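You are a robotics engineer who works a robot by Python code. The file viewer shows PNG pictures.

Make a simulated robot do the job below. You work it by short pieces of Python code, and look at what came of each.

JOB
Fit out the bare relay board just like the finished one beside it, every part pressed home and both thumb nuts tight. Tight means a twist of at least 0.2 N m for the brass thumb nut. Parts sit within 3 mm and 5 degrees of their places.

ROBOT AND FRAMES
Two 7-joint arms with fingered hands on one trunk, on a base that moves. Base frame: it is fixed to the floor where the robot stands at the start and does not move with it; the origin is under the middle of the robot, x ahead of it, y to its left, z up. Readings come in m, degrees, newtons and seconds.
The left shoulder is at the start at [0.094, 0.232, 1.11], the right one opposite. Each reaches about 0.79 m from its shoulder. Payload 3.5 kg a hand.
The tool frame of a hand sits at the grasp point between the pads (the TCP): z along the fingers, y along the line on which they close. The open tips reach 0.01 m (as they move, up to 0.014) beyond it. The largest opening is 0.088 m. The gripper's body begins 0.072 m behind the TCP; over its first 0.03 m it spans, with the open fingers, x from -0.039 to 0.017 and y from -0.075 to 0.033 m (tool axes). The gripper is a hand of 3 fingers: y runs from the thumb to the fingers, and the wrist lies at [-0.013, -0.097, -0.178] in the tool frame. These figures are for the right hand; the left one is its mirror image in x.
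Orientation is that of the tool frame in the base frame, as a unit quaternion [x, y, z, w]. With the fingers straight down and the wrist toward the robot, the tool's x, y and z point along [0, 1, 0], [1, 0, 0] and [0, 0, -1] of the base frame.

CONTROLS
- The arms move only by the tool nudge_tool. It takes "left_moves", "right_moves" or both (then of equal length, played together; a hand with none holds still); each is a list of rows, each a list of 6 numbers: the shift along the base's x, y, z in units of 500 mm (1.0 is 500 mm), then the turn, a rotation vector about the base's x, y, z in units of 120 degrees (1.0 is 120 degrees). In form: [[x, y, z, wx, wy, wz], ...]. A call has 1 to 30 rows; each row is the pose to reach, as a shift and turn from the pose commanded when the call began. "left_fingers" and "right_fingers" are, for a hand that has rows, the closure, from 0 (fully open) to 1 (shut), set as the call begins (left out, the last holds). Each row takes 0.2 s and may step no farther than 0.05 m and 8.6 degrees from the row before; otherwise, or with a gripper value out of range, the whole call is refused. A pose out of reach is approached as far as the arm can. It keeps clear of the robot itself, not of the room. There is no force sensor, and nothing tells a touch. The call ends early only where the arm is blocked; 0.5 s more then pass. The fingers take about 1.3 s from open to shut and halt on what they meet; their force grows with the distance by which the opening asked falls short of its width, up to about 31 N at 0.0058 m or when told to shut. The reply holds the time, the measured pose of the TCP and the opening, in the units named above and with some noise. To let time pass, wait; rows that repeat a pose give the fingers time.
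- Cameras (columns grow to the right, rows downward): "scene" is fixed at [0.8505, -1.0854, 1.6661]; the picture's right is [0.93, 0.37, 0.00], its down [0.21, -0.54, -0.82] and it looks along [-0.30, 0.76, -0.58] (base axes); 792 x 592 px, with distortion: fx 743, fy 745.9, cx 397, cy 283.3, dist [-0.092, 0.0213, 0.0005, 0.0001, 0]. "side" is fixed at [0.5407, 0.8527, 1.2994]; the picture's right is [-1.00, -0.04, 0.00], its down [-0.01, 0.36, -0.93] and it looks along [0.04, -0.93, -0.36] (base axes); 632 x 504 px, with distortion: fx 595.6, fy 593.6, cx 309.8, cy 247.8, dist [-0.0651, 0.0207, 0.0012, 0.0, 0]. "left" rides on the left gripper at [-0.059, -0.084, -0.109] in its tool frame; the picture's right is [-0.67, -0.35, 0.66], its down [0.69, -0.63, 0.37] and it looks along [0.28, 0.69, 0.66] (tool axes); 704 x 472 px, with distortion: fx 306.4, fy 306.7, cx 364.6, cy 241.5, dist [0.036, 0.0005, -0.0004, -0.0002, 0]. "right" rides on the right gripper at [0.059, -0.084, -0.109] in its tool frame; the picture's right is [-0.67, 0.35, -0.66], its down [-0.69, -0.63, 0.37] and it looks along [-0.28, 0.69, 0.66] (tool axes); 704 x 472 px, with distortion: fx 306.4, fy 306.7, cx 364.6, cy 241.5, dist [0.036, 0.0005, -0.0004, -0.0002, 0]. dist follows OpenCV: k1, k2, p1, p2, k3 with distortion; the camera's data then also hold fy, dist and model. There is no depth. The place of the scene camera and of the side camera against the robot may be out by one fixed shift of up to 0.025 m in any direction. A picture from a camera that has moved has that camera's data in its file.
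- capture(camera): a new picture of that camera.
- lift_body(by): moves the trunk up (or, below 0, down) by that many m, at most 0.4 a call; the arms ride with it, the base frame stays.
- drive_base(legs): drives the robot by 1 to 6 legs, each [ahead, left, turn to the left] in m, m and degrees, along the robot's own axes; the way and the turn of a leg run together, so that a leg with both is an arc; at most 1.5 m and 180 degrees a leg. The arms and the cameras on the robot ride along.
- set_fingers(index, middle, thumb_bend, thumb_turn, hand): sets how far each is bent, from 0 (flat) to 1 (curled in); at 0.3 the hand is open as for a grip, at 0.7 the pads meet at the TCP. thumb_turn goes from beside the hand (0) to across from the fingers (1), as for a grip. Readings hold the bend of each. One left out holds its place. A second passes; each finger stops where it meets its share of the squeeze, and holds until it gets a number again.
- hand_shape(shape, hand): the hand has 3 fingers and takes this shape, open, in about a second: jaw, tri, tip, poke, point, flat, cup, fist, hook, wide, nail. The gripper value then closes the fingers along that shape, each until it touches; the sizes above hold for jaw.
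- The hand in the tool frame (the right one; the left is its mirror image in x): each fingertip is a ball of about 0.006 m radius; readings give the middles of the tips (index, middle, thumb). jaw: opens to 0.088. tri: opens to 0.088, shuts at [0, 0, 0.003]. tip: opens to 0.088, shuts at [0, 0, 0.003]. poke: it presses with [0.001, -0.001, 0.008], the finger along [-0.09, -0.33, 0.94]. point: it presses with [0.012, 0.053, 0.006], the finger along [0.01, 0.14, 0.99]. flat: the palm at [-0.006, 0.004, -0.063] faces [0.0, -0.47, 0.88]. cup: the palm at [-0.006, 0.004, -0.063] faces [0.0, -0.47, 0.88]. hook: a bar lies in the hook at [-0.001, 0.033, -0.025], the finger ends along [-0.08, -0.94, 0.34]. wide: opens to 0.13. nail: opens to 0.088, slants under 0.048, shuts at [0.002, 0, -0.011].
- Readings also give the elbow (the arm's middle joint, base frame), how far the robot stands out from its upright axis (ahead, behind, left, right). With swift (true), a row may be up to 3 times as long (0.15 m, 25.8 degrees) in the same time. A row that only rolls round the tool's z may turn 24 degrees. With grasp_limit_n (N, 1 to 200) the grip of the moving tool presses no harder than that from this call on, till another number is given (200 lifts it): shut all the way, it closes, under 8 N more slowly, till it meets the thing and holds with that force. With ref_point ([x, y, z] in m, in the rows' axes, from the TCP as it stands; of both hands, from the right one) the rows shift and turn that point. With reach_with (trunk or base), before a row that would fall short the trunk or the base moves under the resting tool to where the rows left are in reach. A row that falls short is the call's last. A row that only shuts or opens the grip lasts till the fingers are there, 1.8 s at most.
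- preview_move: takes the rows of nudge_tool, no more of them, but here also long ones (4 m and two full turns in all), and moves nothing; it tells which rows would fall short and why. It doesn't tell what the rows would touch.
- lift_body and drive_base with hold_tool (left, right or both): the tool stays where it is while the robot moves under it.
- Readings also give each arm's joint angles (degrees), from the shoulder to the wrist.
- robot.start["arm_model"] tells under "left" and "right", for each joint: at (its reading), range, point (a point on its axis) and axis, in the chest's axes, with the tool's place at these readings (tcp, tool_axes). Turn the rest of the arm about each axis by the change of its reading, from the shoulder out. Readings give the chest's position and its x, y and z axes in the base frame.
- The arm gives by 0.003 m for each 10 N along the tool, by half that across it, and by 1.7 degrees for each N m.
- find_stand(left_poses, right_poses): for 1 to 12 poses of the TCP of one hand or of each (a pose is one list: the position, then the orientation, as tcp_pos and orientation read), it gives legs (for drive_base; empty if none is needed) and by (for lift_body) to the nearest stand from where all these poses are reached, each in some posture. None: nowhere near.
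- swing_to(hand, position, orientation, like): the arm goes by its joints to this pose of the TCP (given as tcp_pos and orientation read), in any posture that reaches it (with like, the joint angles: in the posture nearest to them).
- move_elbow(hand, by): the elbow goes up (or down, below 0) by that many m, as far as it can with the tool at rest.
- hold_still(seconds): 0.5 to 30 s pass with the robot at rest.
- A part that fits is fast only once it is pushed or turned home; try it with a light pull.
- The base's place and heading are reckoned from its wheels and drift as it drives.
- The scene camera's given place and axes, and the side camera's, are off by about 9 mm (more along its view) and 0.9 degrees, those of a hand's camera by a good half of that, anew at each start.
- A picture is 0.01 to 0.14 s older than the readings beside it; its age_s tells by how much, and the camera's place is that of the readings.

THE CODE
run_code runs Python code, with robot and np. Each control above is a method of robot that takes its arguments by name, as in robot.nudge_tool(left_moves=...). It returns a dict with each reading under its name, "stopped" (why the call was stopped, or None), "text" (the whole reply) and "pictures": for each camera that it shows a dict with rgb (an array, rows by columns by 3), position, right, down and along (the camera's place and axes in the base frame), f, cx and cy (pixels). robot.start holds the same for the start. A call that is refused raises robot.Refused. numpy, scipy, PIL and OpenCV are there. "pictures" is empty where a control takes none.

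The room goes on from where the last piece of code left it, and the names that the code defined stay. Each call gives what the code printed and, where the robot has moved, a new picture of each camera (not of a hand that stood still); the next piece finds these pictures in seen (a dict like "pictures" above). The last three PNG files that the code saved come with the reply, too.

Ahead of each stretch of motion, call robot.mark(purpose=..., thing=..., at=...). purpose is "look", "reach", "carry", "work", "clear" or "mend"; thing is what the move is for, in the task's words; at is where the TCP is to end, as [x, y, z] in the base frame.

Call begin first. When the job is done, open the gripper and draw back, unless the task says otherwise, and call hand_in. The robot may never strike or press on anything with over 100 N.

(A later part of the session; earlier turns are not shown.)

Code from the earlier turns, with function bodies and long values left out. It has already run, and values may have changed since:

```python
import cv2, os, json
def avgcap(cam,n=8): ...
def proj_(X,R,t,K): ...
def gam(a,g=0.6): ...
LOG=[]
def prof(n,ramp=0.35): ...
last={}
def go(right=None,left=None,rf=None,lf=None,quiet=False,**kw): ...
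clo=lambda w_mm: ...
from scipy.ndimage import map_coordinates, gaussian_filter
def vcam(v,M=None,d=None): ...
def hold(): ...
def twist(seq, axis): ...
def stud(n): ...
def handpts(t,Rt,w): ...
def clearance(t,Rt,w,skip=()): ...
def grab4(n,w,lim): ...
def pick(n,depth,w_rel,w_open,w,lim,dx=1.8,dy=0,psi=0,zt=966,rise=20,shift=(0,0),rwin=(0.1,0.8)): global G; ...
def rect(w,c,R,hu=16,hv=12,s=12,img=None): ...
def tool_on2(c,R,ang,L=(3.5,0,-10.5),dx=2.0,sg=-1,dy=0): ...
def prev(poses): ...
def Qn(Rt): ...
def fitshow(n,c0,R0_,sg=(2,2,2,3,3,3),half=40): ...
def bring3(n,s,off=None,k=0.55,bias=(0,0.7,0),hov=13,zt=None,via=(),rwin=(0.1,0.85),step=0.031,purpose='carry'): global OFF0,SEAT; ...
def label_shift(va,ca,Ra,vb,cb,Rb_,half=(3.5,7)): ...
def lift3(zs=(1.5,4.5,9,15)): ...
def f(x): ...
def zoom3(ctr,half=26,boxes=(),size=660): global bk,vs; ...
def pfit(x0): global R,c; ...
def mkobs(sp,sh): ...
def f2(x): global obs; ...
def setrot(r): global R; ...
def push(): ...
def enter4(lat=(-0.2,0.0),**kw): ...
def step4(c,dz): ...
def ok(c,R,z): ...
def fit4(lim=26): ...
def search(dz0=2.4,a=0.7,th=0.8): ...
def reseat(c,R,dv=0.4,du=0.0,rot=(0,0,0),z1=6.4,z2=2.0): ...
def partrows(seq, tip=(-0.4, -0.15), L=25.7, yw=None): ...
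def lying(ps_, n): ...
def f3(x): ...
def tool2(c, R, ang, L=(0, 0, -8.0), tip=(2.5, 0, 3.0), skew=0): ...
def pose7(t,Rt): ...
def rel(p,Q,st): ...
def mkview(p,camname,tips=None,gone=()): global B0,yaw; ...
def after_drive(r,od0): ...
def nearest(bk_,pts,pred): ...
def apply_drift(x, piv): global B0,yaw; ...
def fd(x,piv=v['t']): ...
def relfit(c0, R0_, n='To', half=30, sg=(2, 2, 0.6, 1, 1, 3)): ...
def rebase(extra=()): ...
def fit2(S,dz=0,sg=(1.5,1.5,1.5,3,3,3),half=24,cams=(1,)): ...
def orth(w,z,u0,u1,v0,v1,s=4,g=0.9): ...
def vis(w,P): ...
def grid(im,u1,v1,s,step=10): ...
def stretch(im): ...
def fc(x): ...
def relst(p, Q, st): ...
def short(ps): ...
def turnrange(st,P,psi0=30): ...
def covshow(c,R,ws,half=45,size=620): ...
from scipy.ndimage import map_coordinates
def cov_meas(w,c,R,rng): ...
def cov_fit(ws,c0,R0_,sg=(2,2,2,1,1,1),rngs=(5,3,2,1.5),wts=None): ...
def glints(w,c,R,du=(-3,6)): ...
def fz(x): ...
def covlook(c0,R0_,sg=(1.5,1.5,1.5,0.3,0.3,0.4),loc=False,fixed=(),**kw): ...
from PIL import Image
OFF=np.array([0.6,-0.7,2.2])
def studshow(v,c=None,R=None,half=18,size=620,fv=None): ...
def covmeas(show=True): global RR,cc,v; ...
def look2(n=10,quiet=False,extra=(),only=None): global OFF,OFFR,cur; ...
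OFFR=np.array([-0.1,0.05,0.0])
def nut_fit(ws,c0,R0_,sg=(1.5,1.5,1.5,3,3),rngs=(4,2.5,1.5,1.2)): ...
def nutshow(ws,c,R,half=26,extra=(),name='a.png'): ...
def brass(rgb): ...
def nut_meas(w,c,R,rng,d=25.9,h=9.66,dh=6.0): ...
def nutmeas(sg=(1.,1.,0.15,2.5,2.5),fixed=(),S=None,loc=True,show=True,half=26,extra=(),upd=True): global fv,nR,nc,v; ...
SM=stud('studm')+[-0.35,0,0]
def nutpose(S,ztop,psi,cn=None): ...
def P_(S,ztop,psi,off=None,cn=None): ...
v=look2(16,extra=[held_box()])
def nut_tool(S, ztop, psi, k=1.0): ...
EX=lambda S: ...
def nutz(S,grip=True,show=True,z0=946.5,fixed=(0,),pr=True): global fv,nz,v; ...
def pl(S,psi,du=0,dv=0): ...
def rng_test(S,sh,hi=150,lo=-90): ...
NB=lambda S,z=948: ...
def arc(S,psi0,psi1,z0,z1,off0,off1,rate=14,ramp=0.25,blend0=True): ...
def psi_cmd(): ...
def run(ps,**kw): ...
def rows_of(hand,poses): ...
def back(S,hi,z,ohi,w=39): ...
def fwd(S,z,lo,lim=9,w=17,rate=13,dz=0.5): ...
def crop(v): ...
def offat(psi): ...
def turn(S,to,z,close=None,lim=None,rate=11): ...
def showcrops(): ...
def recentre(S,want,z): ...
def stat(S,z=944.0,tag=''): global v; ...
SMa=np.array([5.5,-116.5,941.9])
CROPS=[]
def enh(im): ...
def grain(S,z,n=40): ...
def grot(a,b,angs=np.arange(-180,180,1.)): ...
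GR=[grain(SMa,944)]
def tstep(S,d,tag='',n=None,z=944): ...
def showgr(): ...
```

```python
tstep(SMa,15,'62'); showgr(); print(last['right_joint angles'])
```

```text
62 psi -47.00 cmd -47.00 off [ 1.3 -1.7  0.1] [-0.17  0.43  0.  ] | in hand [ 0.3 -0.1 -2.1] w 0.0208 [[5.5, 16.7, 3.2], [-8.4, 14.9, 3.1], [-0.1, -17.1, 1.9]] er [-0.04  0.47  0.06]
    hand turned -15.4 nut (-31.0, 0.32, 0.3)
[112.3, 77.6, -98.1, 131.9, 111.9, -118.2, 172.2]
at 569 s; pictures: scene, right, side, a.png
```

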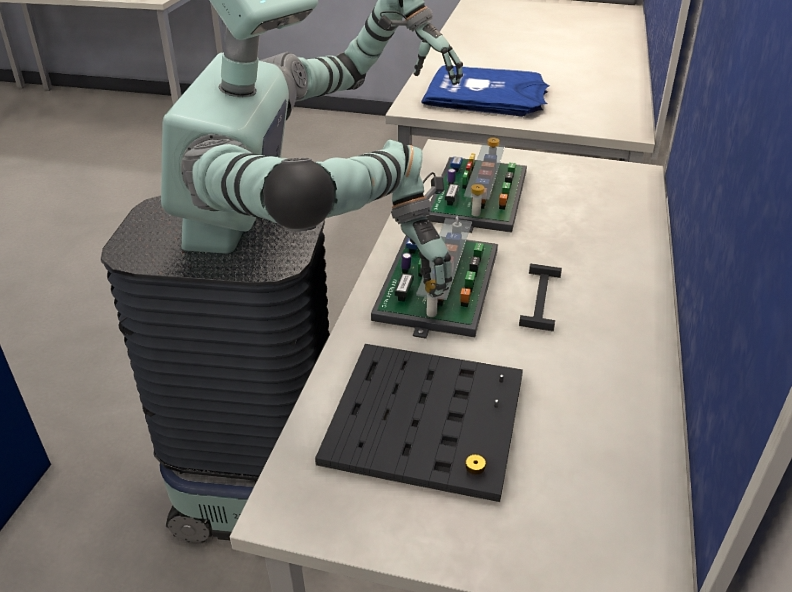

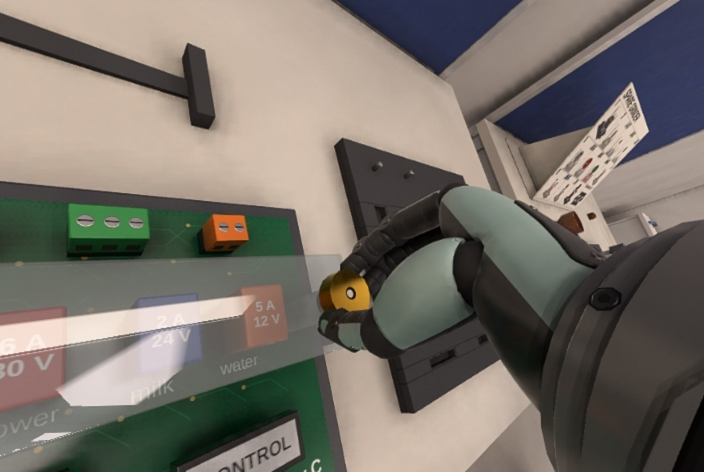

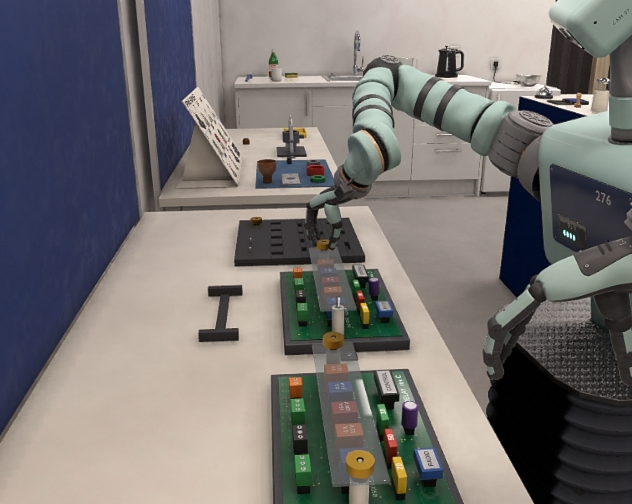

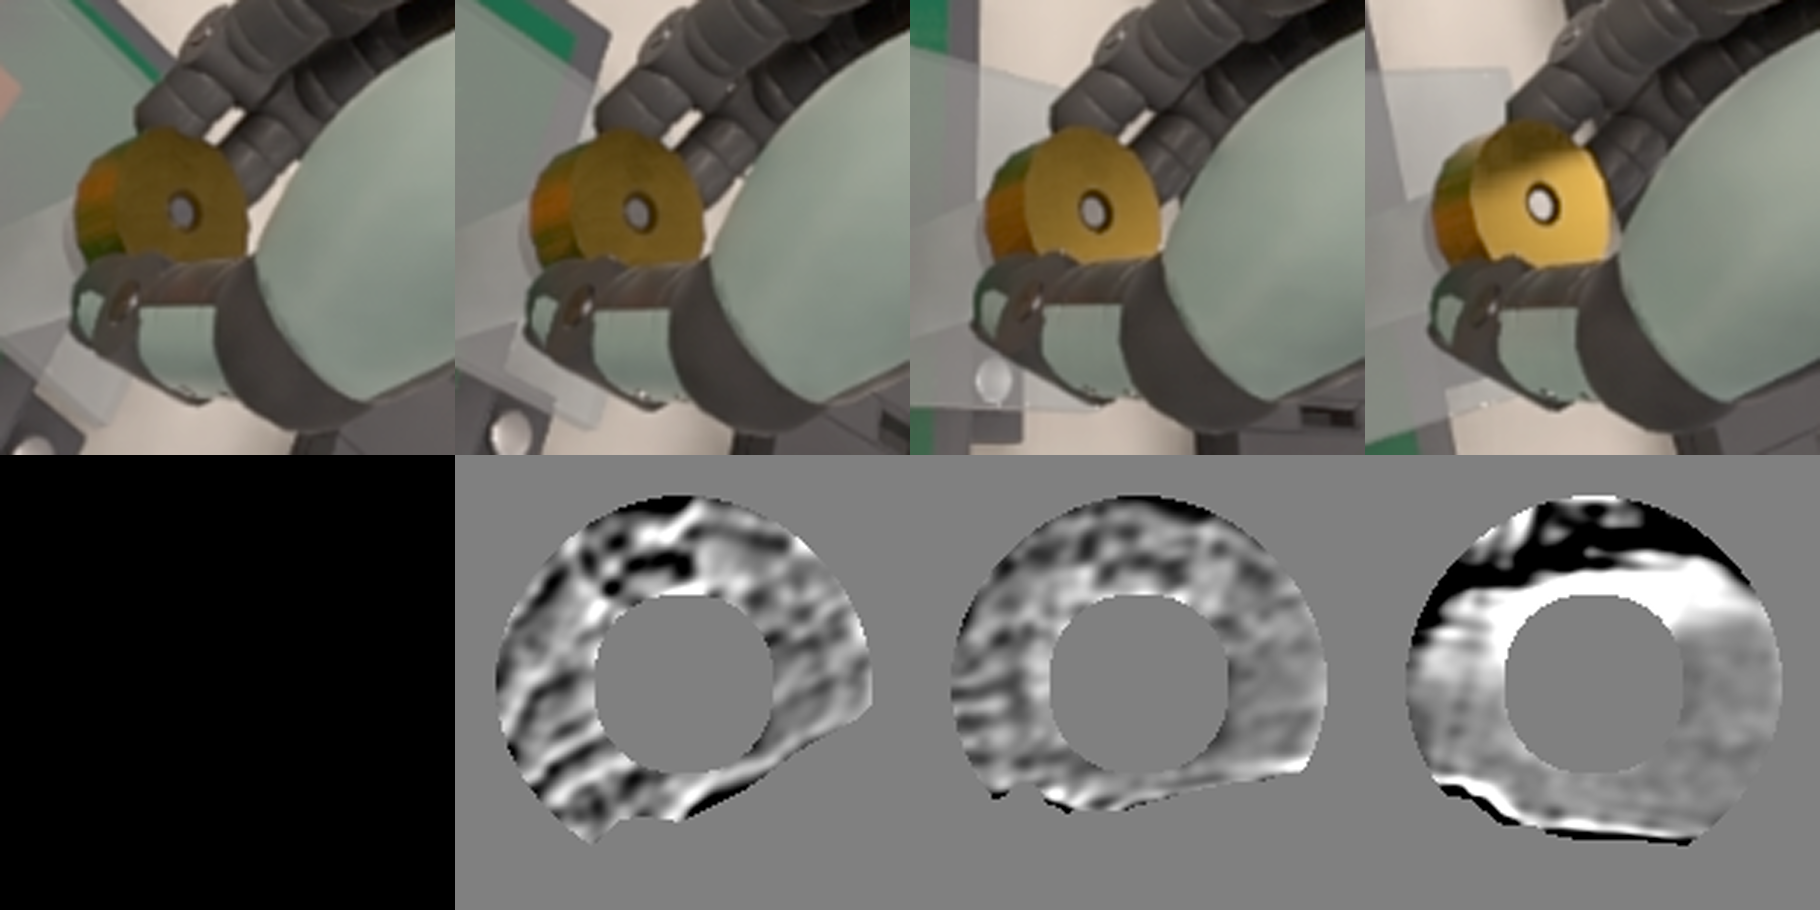

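```python
def fine(S,z=944.0,n=30,tag='',grip=False):
    global v
    v=look2(n,quiet=True,extra=NB(S,z)); v['grip']=grip; c=np.r_[S[:2],z]; psi=np.degrees(np.arctan2(v['Rt'][1,1],v['Rt'][0,1])); v['psi']=psi; v['tag']=tag; VN.append(v); CROPS.append(crop(v))
    print(tag,'psi %.3f cmd %.2f'%(psi,psi_cmd()),'off',OFF.round(2),OFFR.round(3),'| in hand',(v['Rt'].T@(c-v['t'])).round(1),'w',last['right_grip_width'],(np.array(last['right_fingertips'])*1000).round(1).tolist()); return v
VN=[]
fine(SMa,tag='load',grip=True)
go(right=hold(),rf=clo(40),quiet=True)
fine(SMa,tag='open')
def rim(w,S,z=944.0):
    c,R,cnt,e=nut_fit([w],np.r_[S[:2],z],np.eye(3),sg=(1,1,0.05,0.05,0.05),rngs=(2.5,1.5,1.2)); cm=vcam(w)
    a=np.radians(np.arange(0,360,1.)); N=np.c_[np.cos(a),np.sin(a),0*a]; face=((cm[1]-(c+N*13))*N).sum(1)/np.linalg.norm(cm[1]-c); rs=np.arange(10,16,0.05); out=[]
    for dz in (0,-9.66):
        P=c+[0,0,dz]+N[:,None]*rs[None,:,None]; uv=proj_(P.reshape(-1,3),*cm); img=gam(w['rgb'],0.7).astype(np.float32)
        out.append(np.stack([map_coordinates(img[...,k],[uv[:,1],uv[:,0]],order=3).reshape(360,-1).T for k in range(3)],-1))
    return np.clip(np.vstack(out),0,255).astype(np.uint8),face
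ims=[cv2.resize(rim(w,SMa)[0],None,fx=5,fy=2,interpolation=cv2.INTER_CUBIC) for w in VN]
Image.fromarray(np.vstack(ims)).save('a.png'); Image.fromarray(np.hstack(CROPS[-2:])).save('b.png')
```

```text
load psi -47.000 cmd -47.00 off [ 1.29 -1.73  0.11] [-0.166  0.429  0.001] | in hand [ 0.3 -0.1 -2.1] w 0.0208 [[5.5, 16.7, 3.2], [-8.4, 14.9, 3.1], [-0.1, -17.1, 1.9]]
open psi -47.092 cmd -47.00 off [ 2.   -1.03  0.36] [-0.175  0.45  -0.092] | in hand [-0.7 -0.1 -1.8] w 0.0385 [[5.3, 25.9, 3.4], [-9.5, 26.1, 3.5], [-0.2, -25.6, 2.7]]
at 570 s; pictures: scene, right, side, a.png, b.png
```

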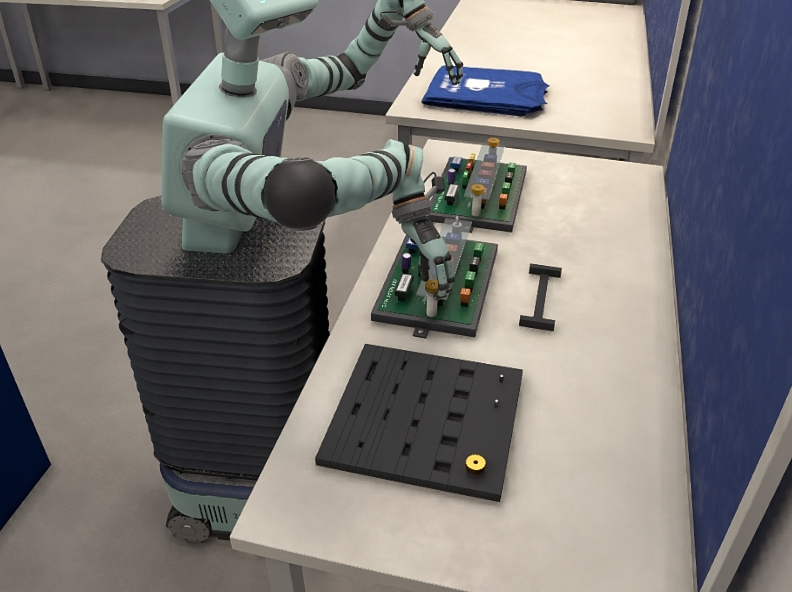

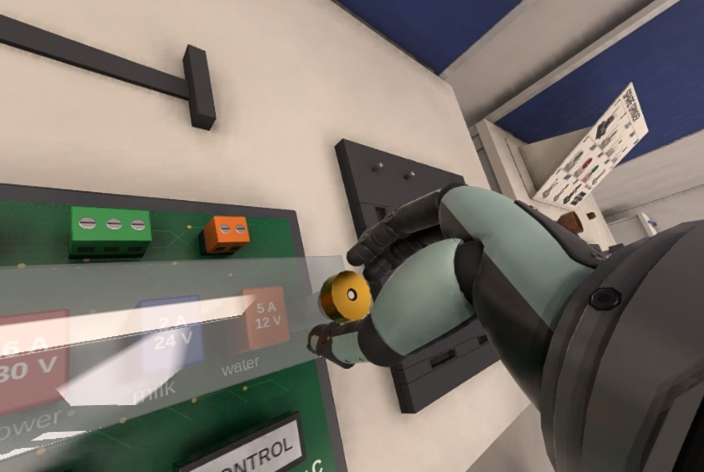

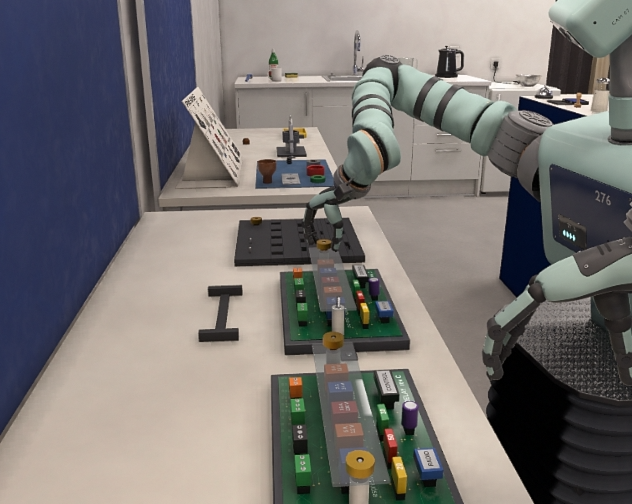

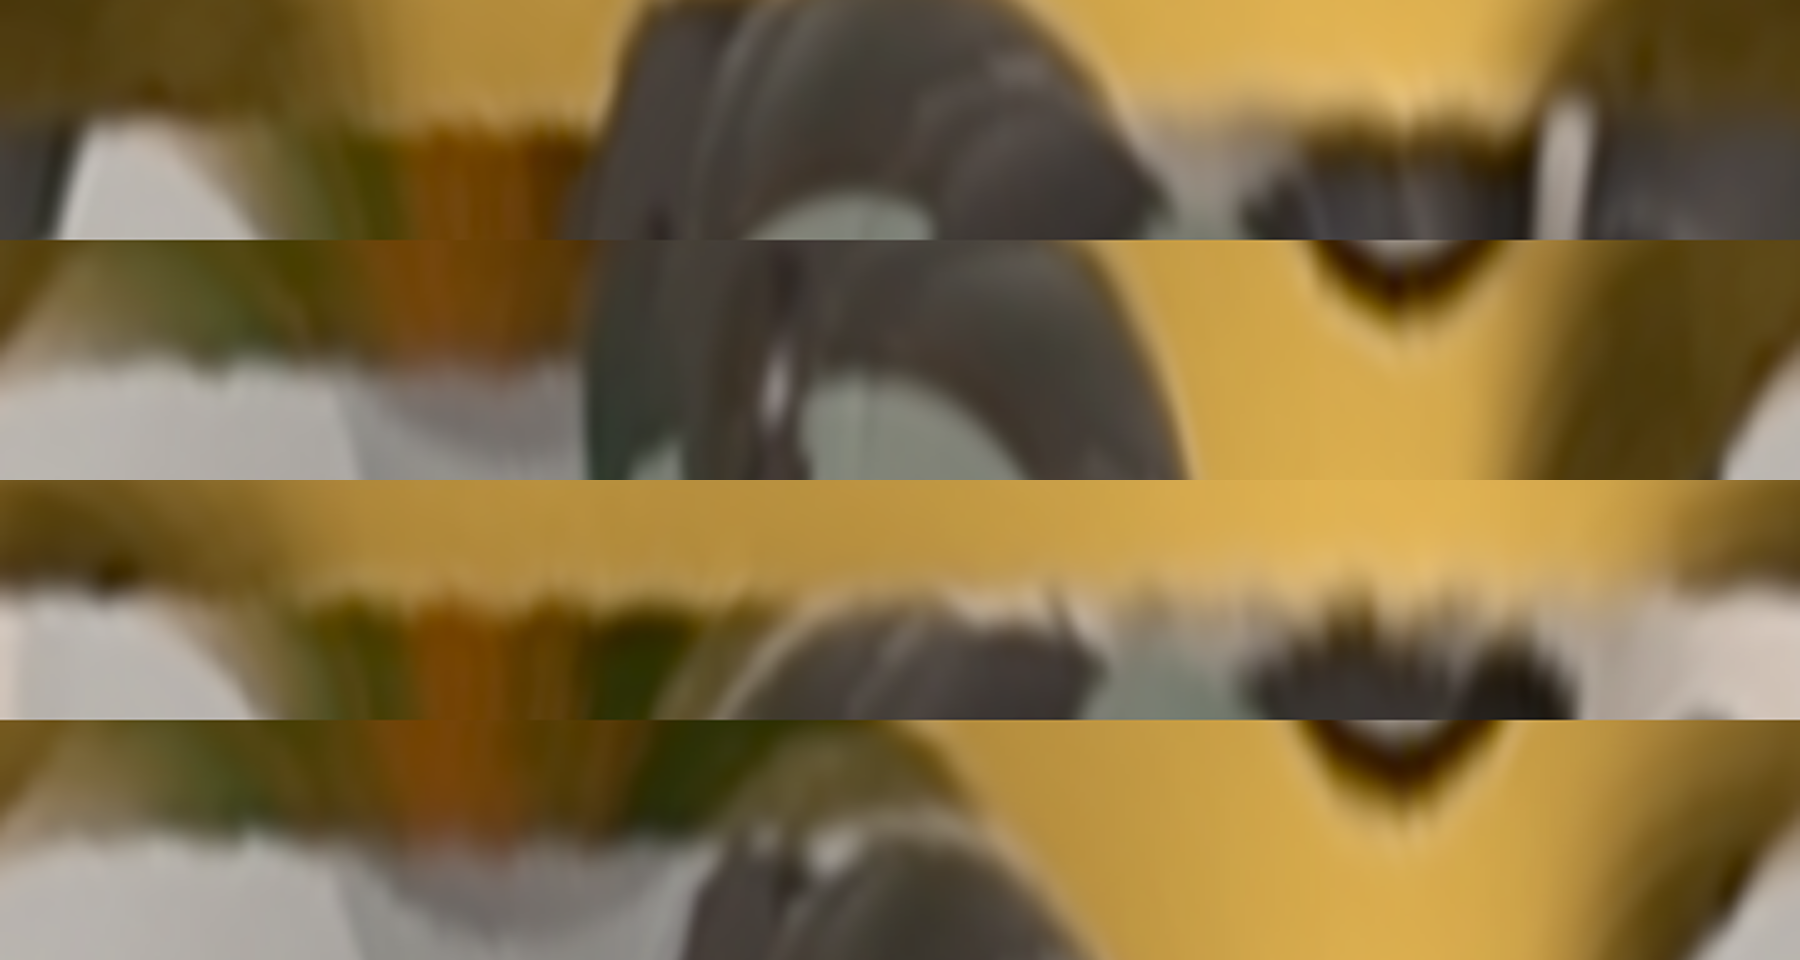

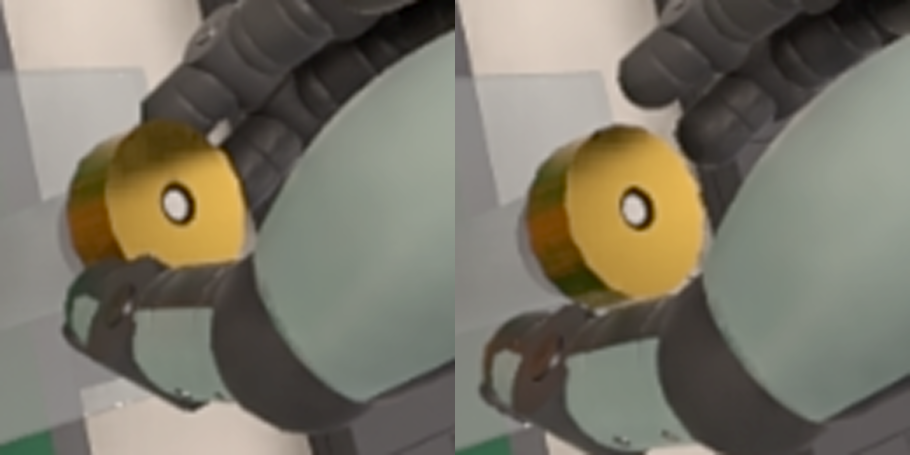

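```python
CN=np.array([-1.0,0.0,-1.8]); OLO=OFF.copy(); OHI=np.array([2.5,-1.3,0.0])
run(arc(SMa,psi_cmd(),118,943.7,943.7,OLO,OHI,rate=19),quiet=True)
nutz(SM,grip=False,z0=943.7); fine(SMa,943.6,tag='hi')
```

```text
psi 118.18 tool [   4.8 -116.1  942.2] off [ 2.7 -0.4  0.3] [ 0.21 -0.15  0.18] | z 943.79 [35, 20, 27, 72] | free [   5.8 -117.1  944.5] [-0.1 -0. ] | in hand [-0.7 -0.9 -1.6] 0.0386 [[5.3, 25.9, 3.4], [-9.5, 26.1, 3.5], [-0.2, -25.6, 2.7]]
hi psi 118.177 cmd 118.00 off [ 2.72 -0.4   0.33] [ 0.208 -0.154  0.177] | in hand [-0.4 -0.7 -1.4] w 0.0386 [[5.3, 25.9, 3.4], [-9.5, 26.1, 3.5], [-0.2, -25.6, 2.7]]
at 573 s; pictures: scene, right, side, a.png
```

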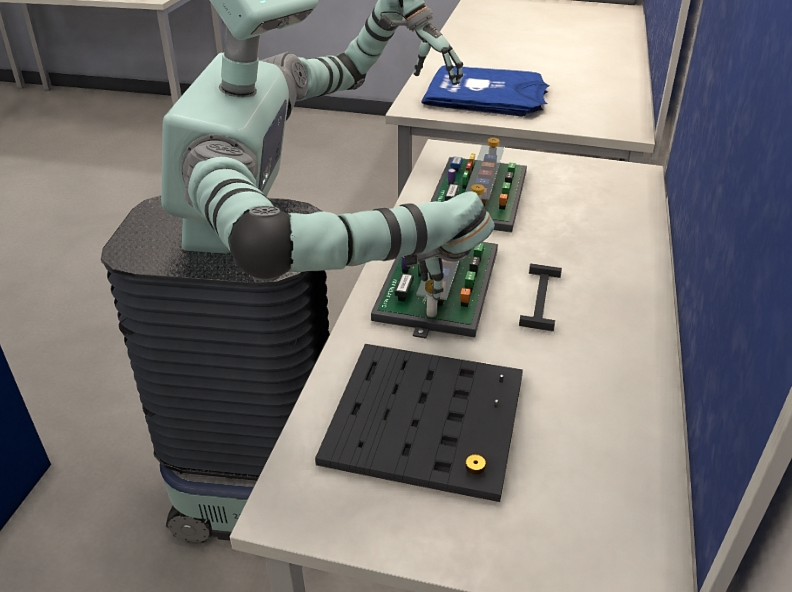

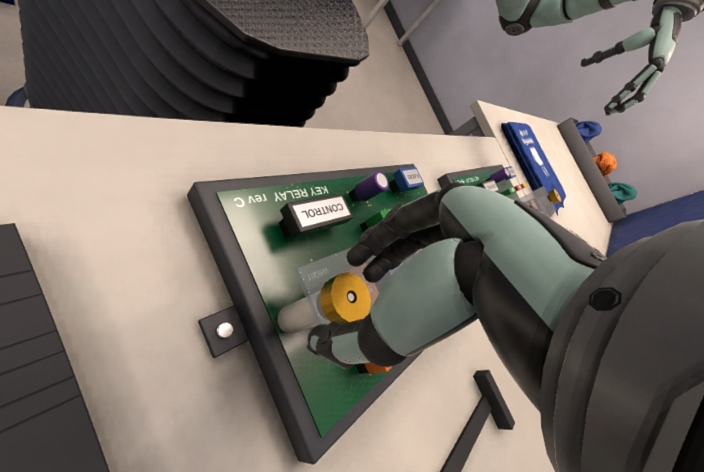

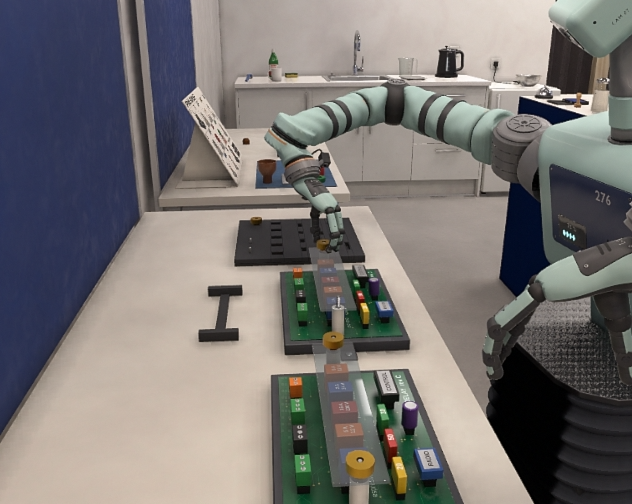

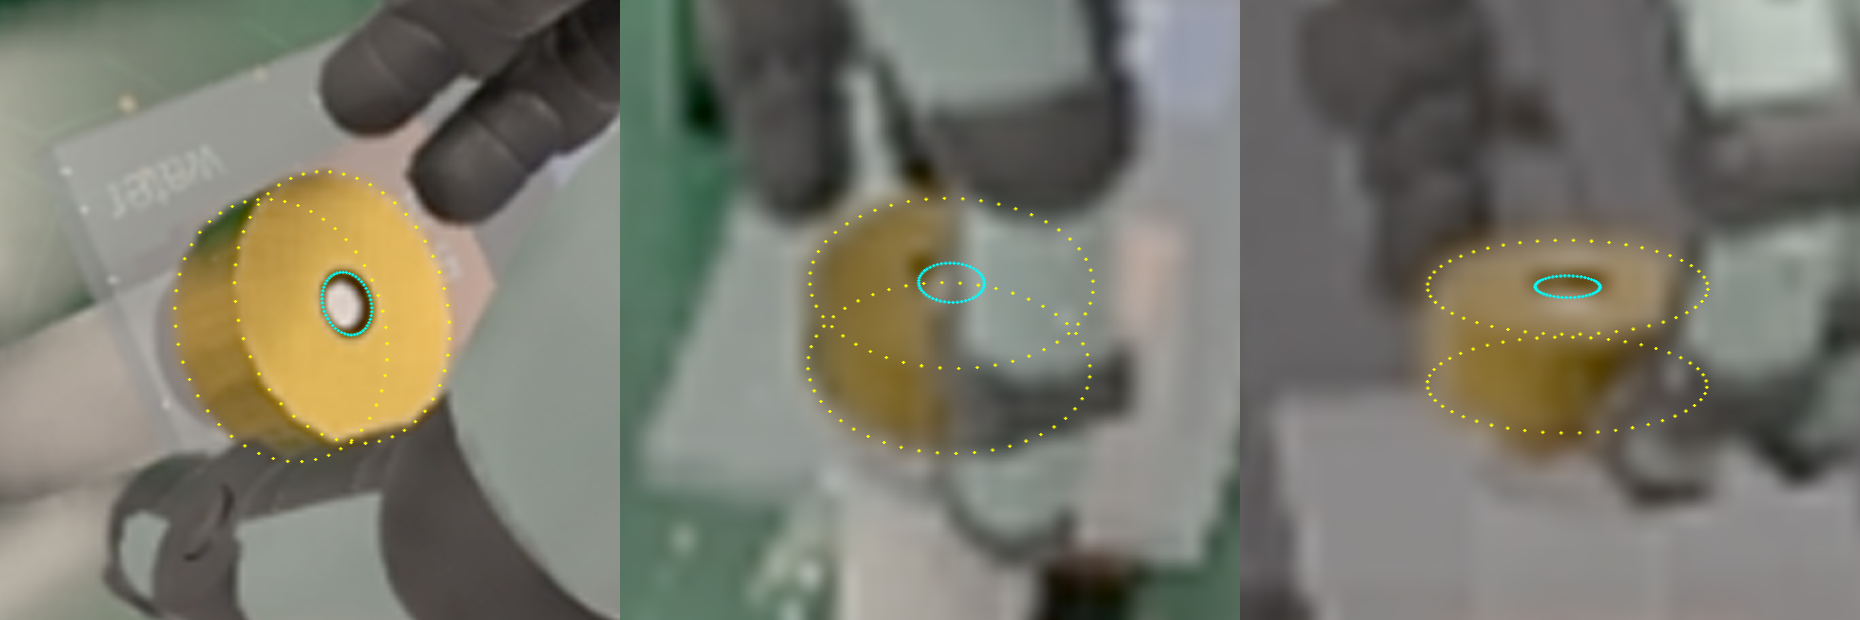

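```python
CROPS=[]
go(right=hold(),rf=clo(15),grasp_limit_n=28,quiet=True); fine(SMa,943.7,n=12,tag='shut',grip=True)
go(right=twist([(-25*f,0,0,0) for f in prof(5)],np.r_[SMa[:2],944]),quiet=True); print(LOG[-1]['er']); fine(SMa,943.7,n=12,tag='25',grip=True)
showcrops()
```

```text
shut psi 118.319 cmd 118.00 off [ 0.39 -1.81 -0.18] [ 0.203 -0.124  0.319] | in hand [-3.1 -0.6 -2. ] w 0.0165 [[0.2, 13.8, 2.7], [-9.9, 13.4, 2.5], [-0.3, -16.3, 1.8]]
[0.    0.    0.177]
25 psi 93.029 cmd 93.00 off [ 3.54 -1.18  0.33] [-0.076 -0.176  0.029] | in hand [ 0.1 -1.  -1.5] w 0.0177 [[6.1, 12.9, 2.8], [-8.4, 13.7, 2.8], [-2.3, -18.2, 2.7]]
at 576 s; pictures: scene, right, side, a.png
```

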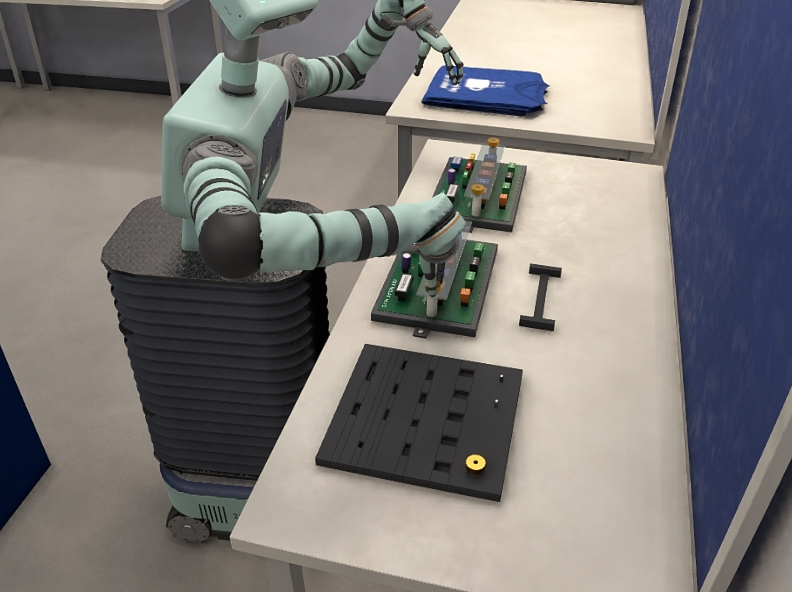

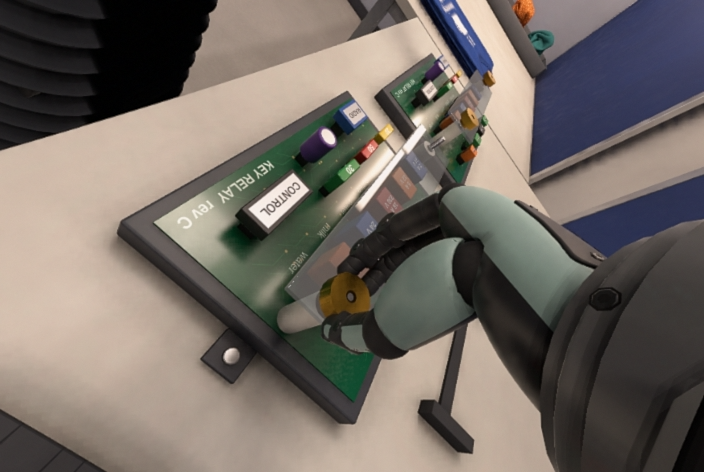

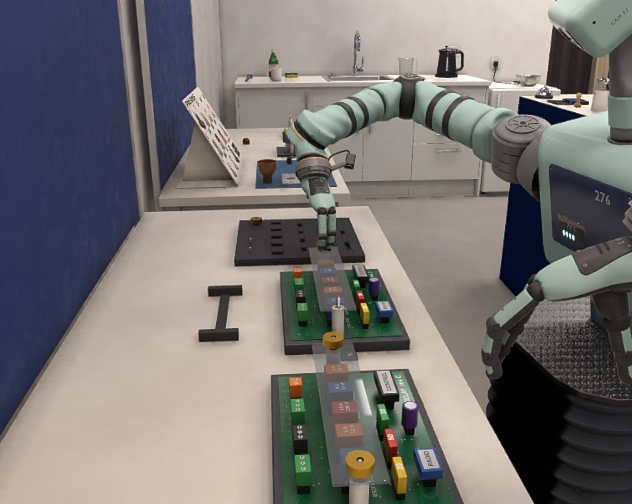

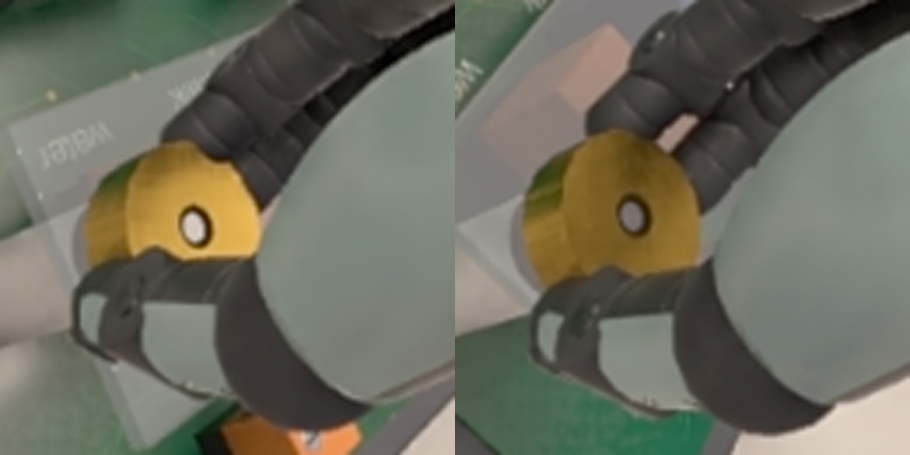

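```python
go(right=twist([(-12*f,0,0,0) for f in prof(3)],np.r_[SMa[:2],944]),quiet=True); print(LOG[-1]['er']); fine(SMa,943.7,n=12,tag='37',grip=True)
showcrops()
```

```text
[-0.1136  0.0152  0.2528]
37 psi 81.180 cmd 81.00 off [ 1.95 -1.05 -0.13] [-0.04  -0.267  0.18 ] | in hand [-1.5 -0.9 -1.9] w 0.0169 [[4.2, 13.6, 4.3], [-8.9, 14.5, 3.0], [0.4, -16.4, 3.2]]
at 577 s; pictures: scene, right, side, a.png
```

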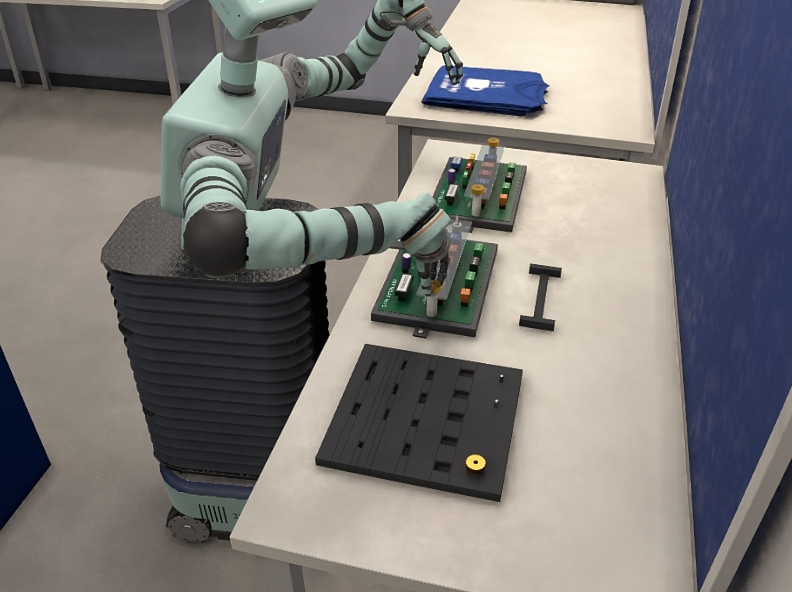

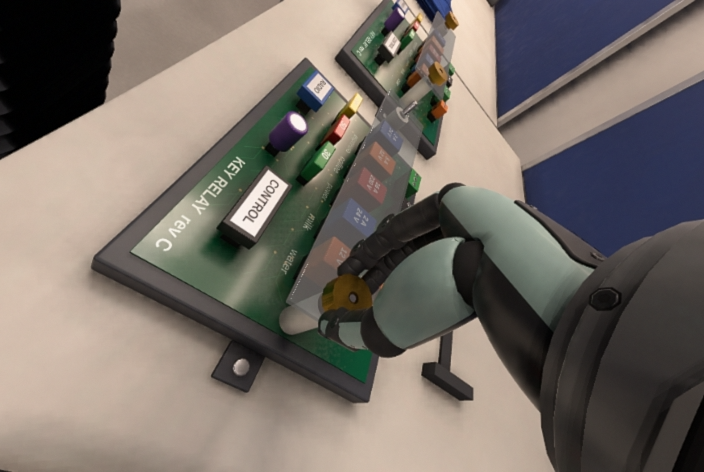

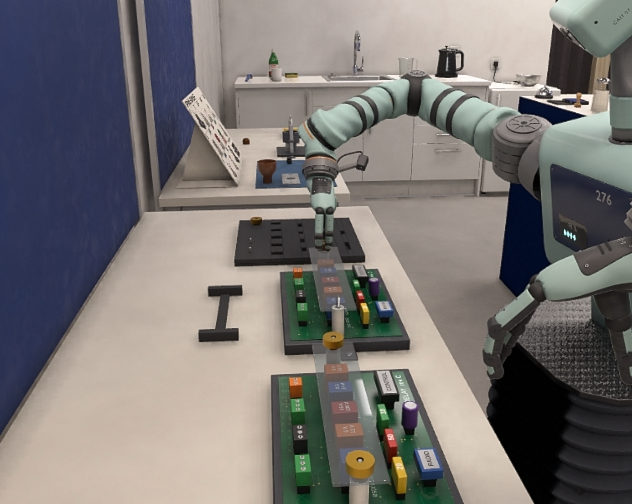

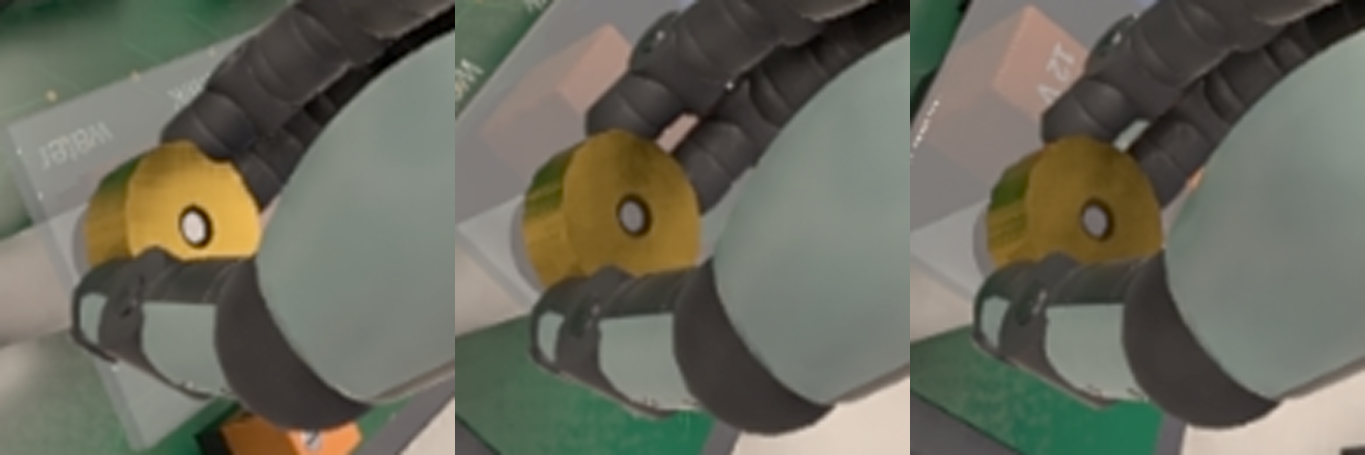

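```python
def grain2(w,S,z=943.7,s=6,lo=0.9,hi=3.5):
    c,R,cnt,e=nut_fit([w],np.r_[S[:2],z],np.eye(3),sg=(1,1,0.05,0.05,0.05),rngs=(2.5,1.5,1.2)); cm=vcam(w); F=w['rgb'].astype(np.float32)
    g=np.arange(-13,13,1/s); uu,vv=np.meshgrid(-g,-g,indexing='ij'); P=np.c_[uu.ravel(),vv.ravel(),0*uu.ravel()]+c; uv=proj_(P,*cm)
    col=np.stack([map_coordinates(F[...,k],[uv[:,1],uv[:,0]],order=3).reshape(uu.shape) for k in range(3)],-1); im=col@[.3,.6,.1]
    rr=np.hypot(uu,vv); sat=(col[...,0]-col[...,2])/(col[...,0]+1); m=(rr<11.8)&(rr>4.2)&(sat>0.55); m=cv2.erode(m.astype(np.uint8),np.ones((5,5),np.uint8))>0; L=np.log(np.maximum(im,1)+3)
    nb=lambda X,s_:gaussian_filter(X*m,s_)/np.maximum(gaussian_filter(m*1.,s_),1e-3)
    hp=(nb(L,lo)-nb(L,hi)); hp=hp-nb(hp,hi); hp=hp/np.sqrt(nb(hp**2,7)+1e-6)*m
    return dict(hp=hp,m=m,psi=w['psi'],c=c,col=col)
G2=[grain2(w,SMa) for w in VN]
Image.fromarray(np.vstack([np.hstack([cv2.resize(np.clip(gam(np.clip(g['col'],0,255).astype(np.uint8),0.7),0,255),(310,310),interpolation=cv2.INTER_CUBIC) for g in G2]),np.hstack([cv2.cvtColor(cv2.resize(np.clip(128+g['hp']*50,0,255).astype(np.uint8),(310,310),interpolation=cv2.INTER_CUBIC),cv2.COLOR_GRAY2RGB) for g in G2])])).save('a.png')
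for i in range(len(G2)-1): print(VN[i]['tag'],'->',VN[i+1]['tag'],'hand %.1f'%(G2[i+1]['psi']-G2[i]['psi']),grot(G2[i],G2[i+1]))
```

```text
load -> open hand -0.1 (60.0, 0.1, 0.09)
open -> hi hand 165.3 (133.0, 0.14, 0.12)
hi -> shut hand 0.1 (0.0, 0.16, 0.14)
shut -> 25 hand -25.3 (-101.0, 0.15, 0.11)
25 -> 37 hand -11.8 (-6.0, 0.13, 0.1)
at 577 s; pictures: a.png
```

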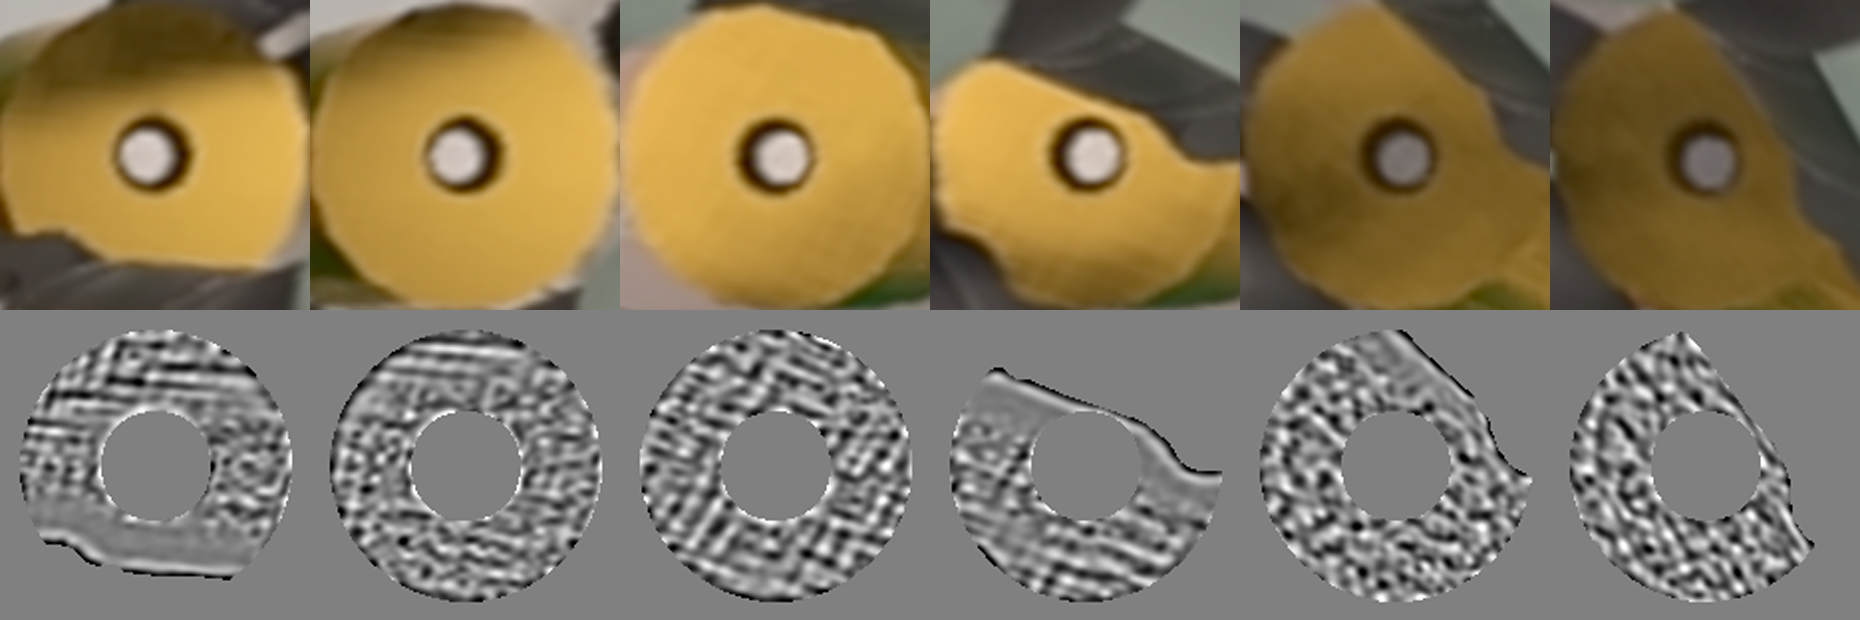

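```python
go(right=twist([(-18*f,0,0,0) for f in prof(4)],np.r_[SMa[:2],944]),quiet=True); print(LOG[-1]['er']); a1=fine(SMa,943.7,n=12,tag='55',grip=True)
showcrops()
```

```text
[0.     0.     0.1535]
55 psi 63.142 cmd 63.00 off [-0.61  1.38 -0.12] [ 0.225 -0.315  0.142] | in hand [-4.9 -1.9 -1.9] w 0.0154 [[5.5, 9.7, 3.2], [-8.9, 14.5, 3.0], [5.6, -14.4, 1.2]]
at 578 s; pictures: scene, right, side, a.png
```

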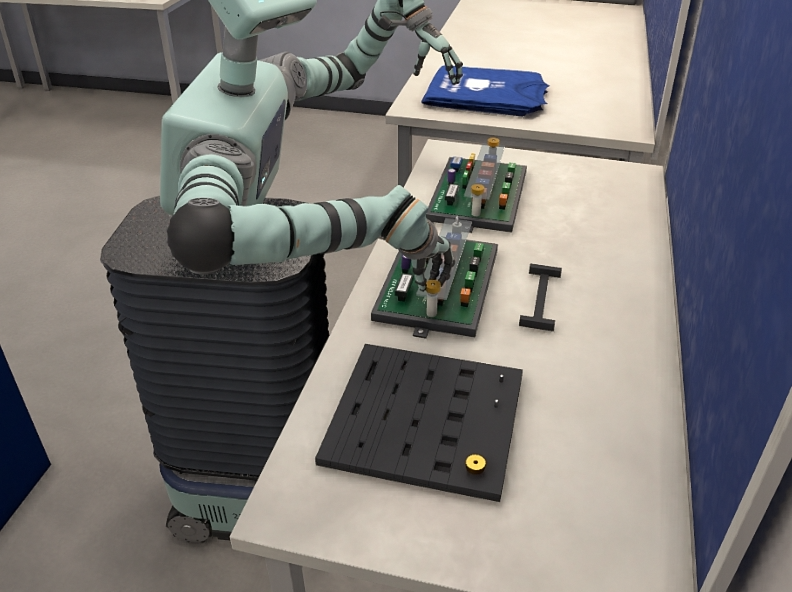

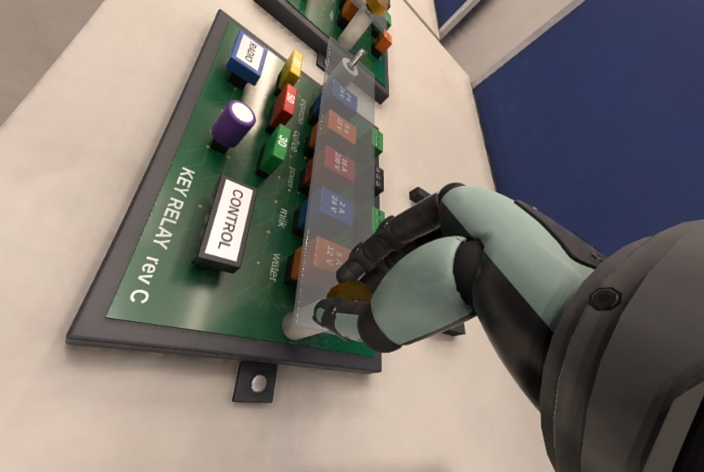

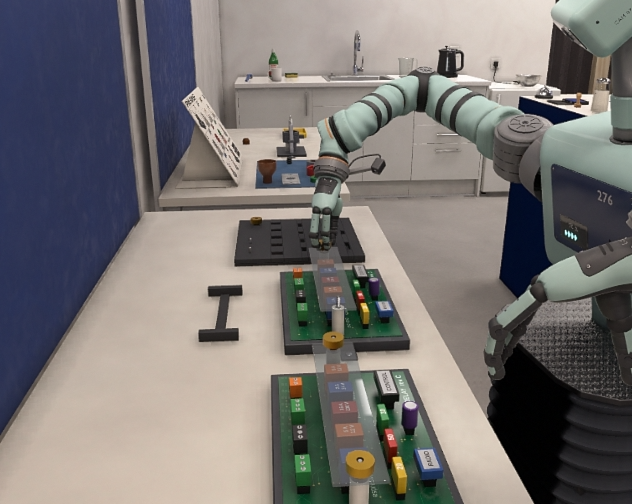

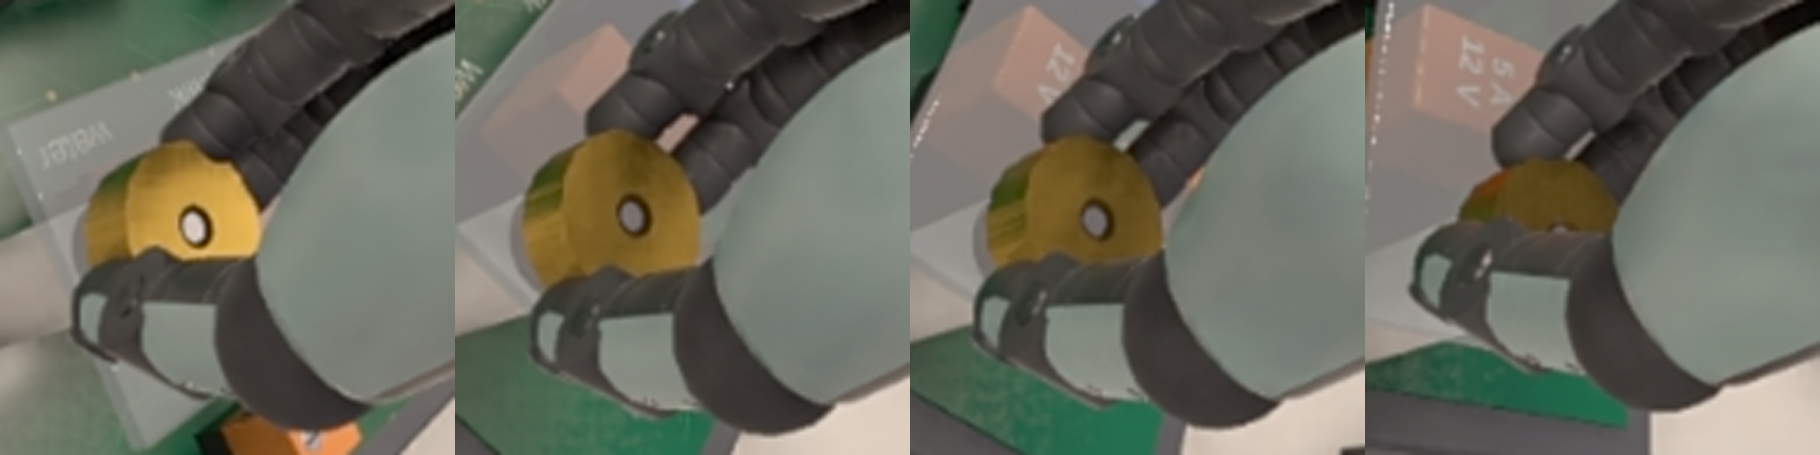

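```python
go(right=hold(),rf=clo(40),quiet=True); a2=fine(SMa,943.7,n=12,tag='open')
nutz(SM,grip=False,z0=943.7)
def depth(w,S,z=943.7):
    # depth of the stud tip under the nut top, from the far rim of the bright tip against the bore
    c,R,cnt,e=nut_fit([w],np.r_[S[:2],z],np.eye(3),sg=(1,1,0.05,0.05,0.05),rngs=(2.5,1.5,1.2)); cm=vcam(w); d=(cm[1]-c); el=np.arctan2(d[2],np.hypot(*d[:2])); d=d*[1,1,0]/np.hypot(*d[:2]); n_=np.array([-d[1],d[0],0])
    ts=np.arange(-5,5,0.02); B=w['rgb'][...,2].astype(np.float32); pr=np.mean([map_coordinates(B,proj_(c+ts[:,None]*d+n_*k,*cm).T[::-1],order=3) for k in(-0.5,0,0.5)],0)
    i=pr[np.abs(ts)<2.5].argmax()+np.where(np.abs(ts)<2.5)[0][0]; lo=pr[(ts>-3.5)&(ts<ts[i])].min(); j=i
    while pr[j]>(lo+pr[i])/2: j-=1
    return round(ts[j],2),round(np.degrees(el),1)
for w in VN: print(w['tag'],depth(w,SMa))
```

```text
open psi 63.011 cmd 63.00 off [ 3.4  -0.69  0.05] [ 0.16  -0.441  0.01 ] | in hand [-0.4 -1.9 -1.8] w 0.0401 [[5.5, 25.8, 4.0], [-9.8, 26.4, 3.6], [0.2, -27.0, 3.3]]
psi 63.01 tool [   6.  -114.7  942. ] off [ 3.4 -0.7  0.1] [ 0.16 -0.44  0.01] | z 943.07 [36, 25, 14, 69] | free [   5.4 -116.9  944.2] [0.2 0.8] | in hand [-1.  -1.6 -1.1] 0.0401 [[5.5, 25.8, 4.0], [-9.8, 26.4, 3.6], [0.2, -27.0, 3.3]]
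load (np.float64(-1.26), np.float64(48.1))
open (np.float64(-1.22), np.float64(48.0))
hi (np.float64(-1.44), np.float64(48.1))
shut (np.float64(-1.32), np.float64(47.5))
25 (np.float64(-1.26), np.float64(48.3))
37 (np.float64(-1.48), np.float64(47.9))
55 (np.float64(-2.52), np.float64(47.4))
open (np.float64(-1.48), np.float64(48.0))
at 580 s; pictures: scene, right, side, a.png
```

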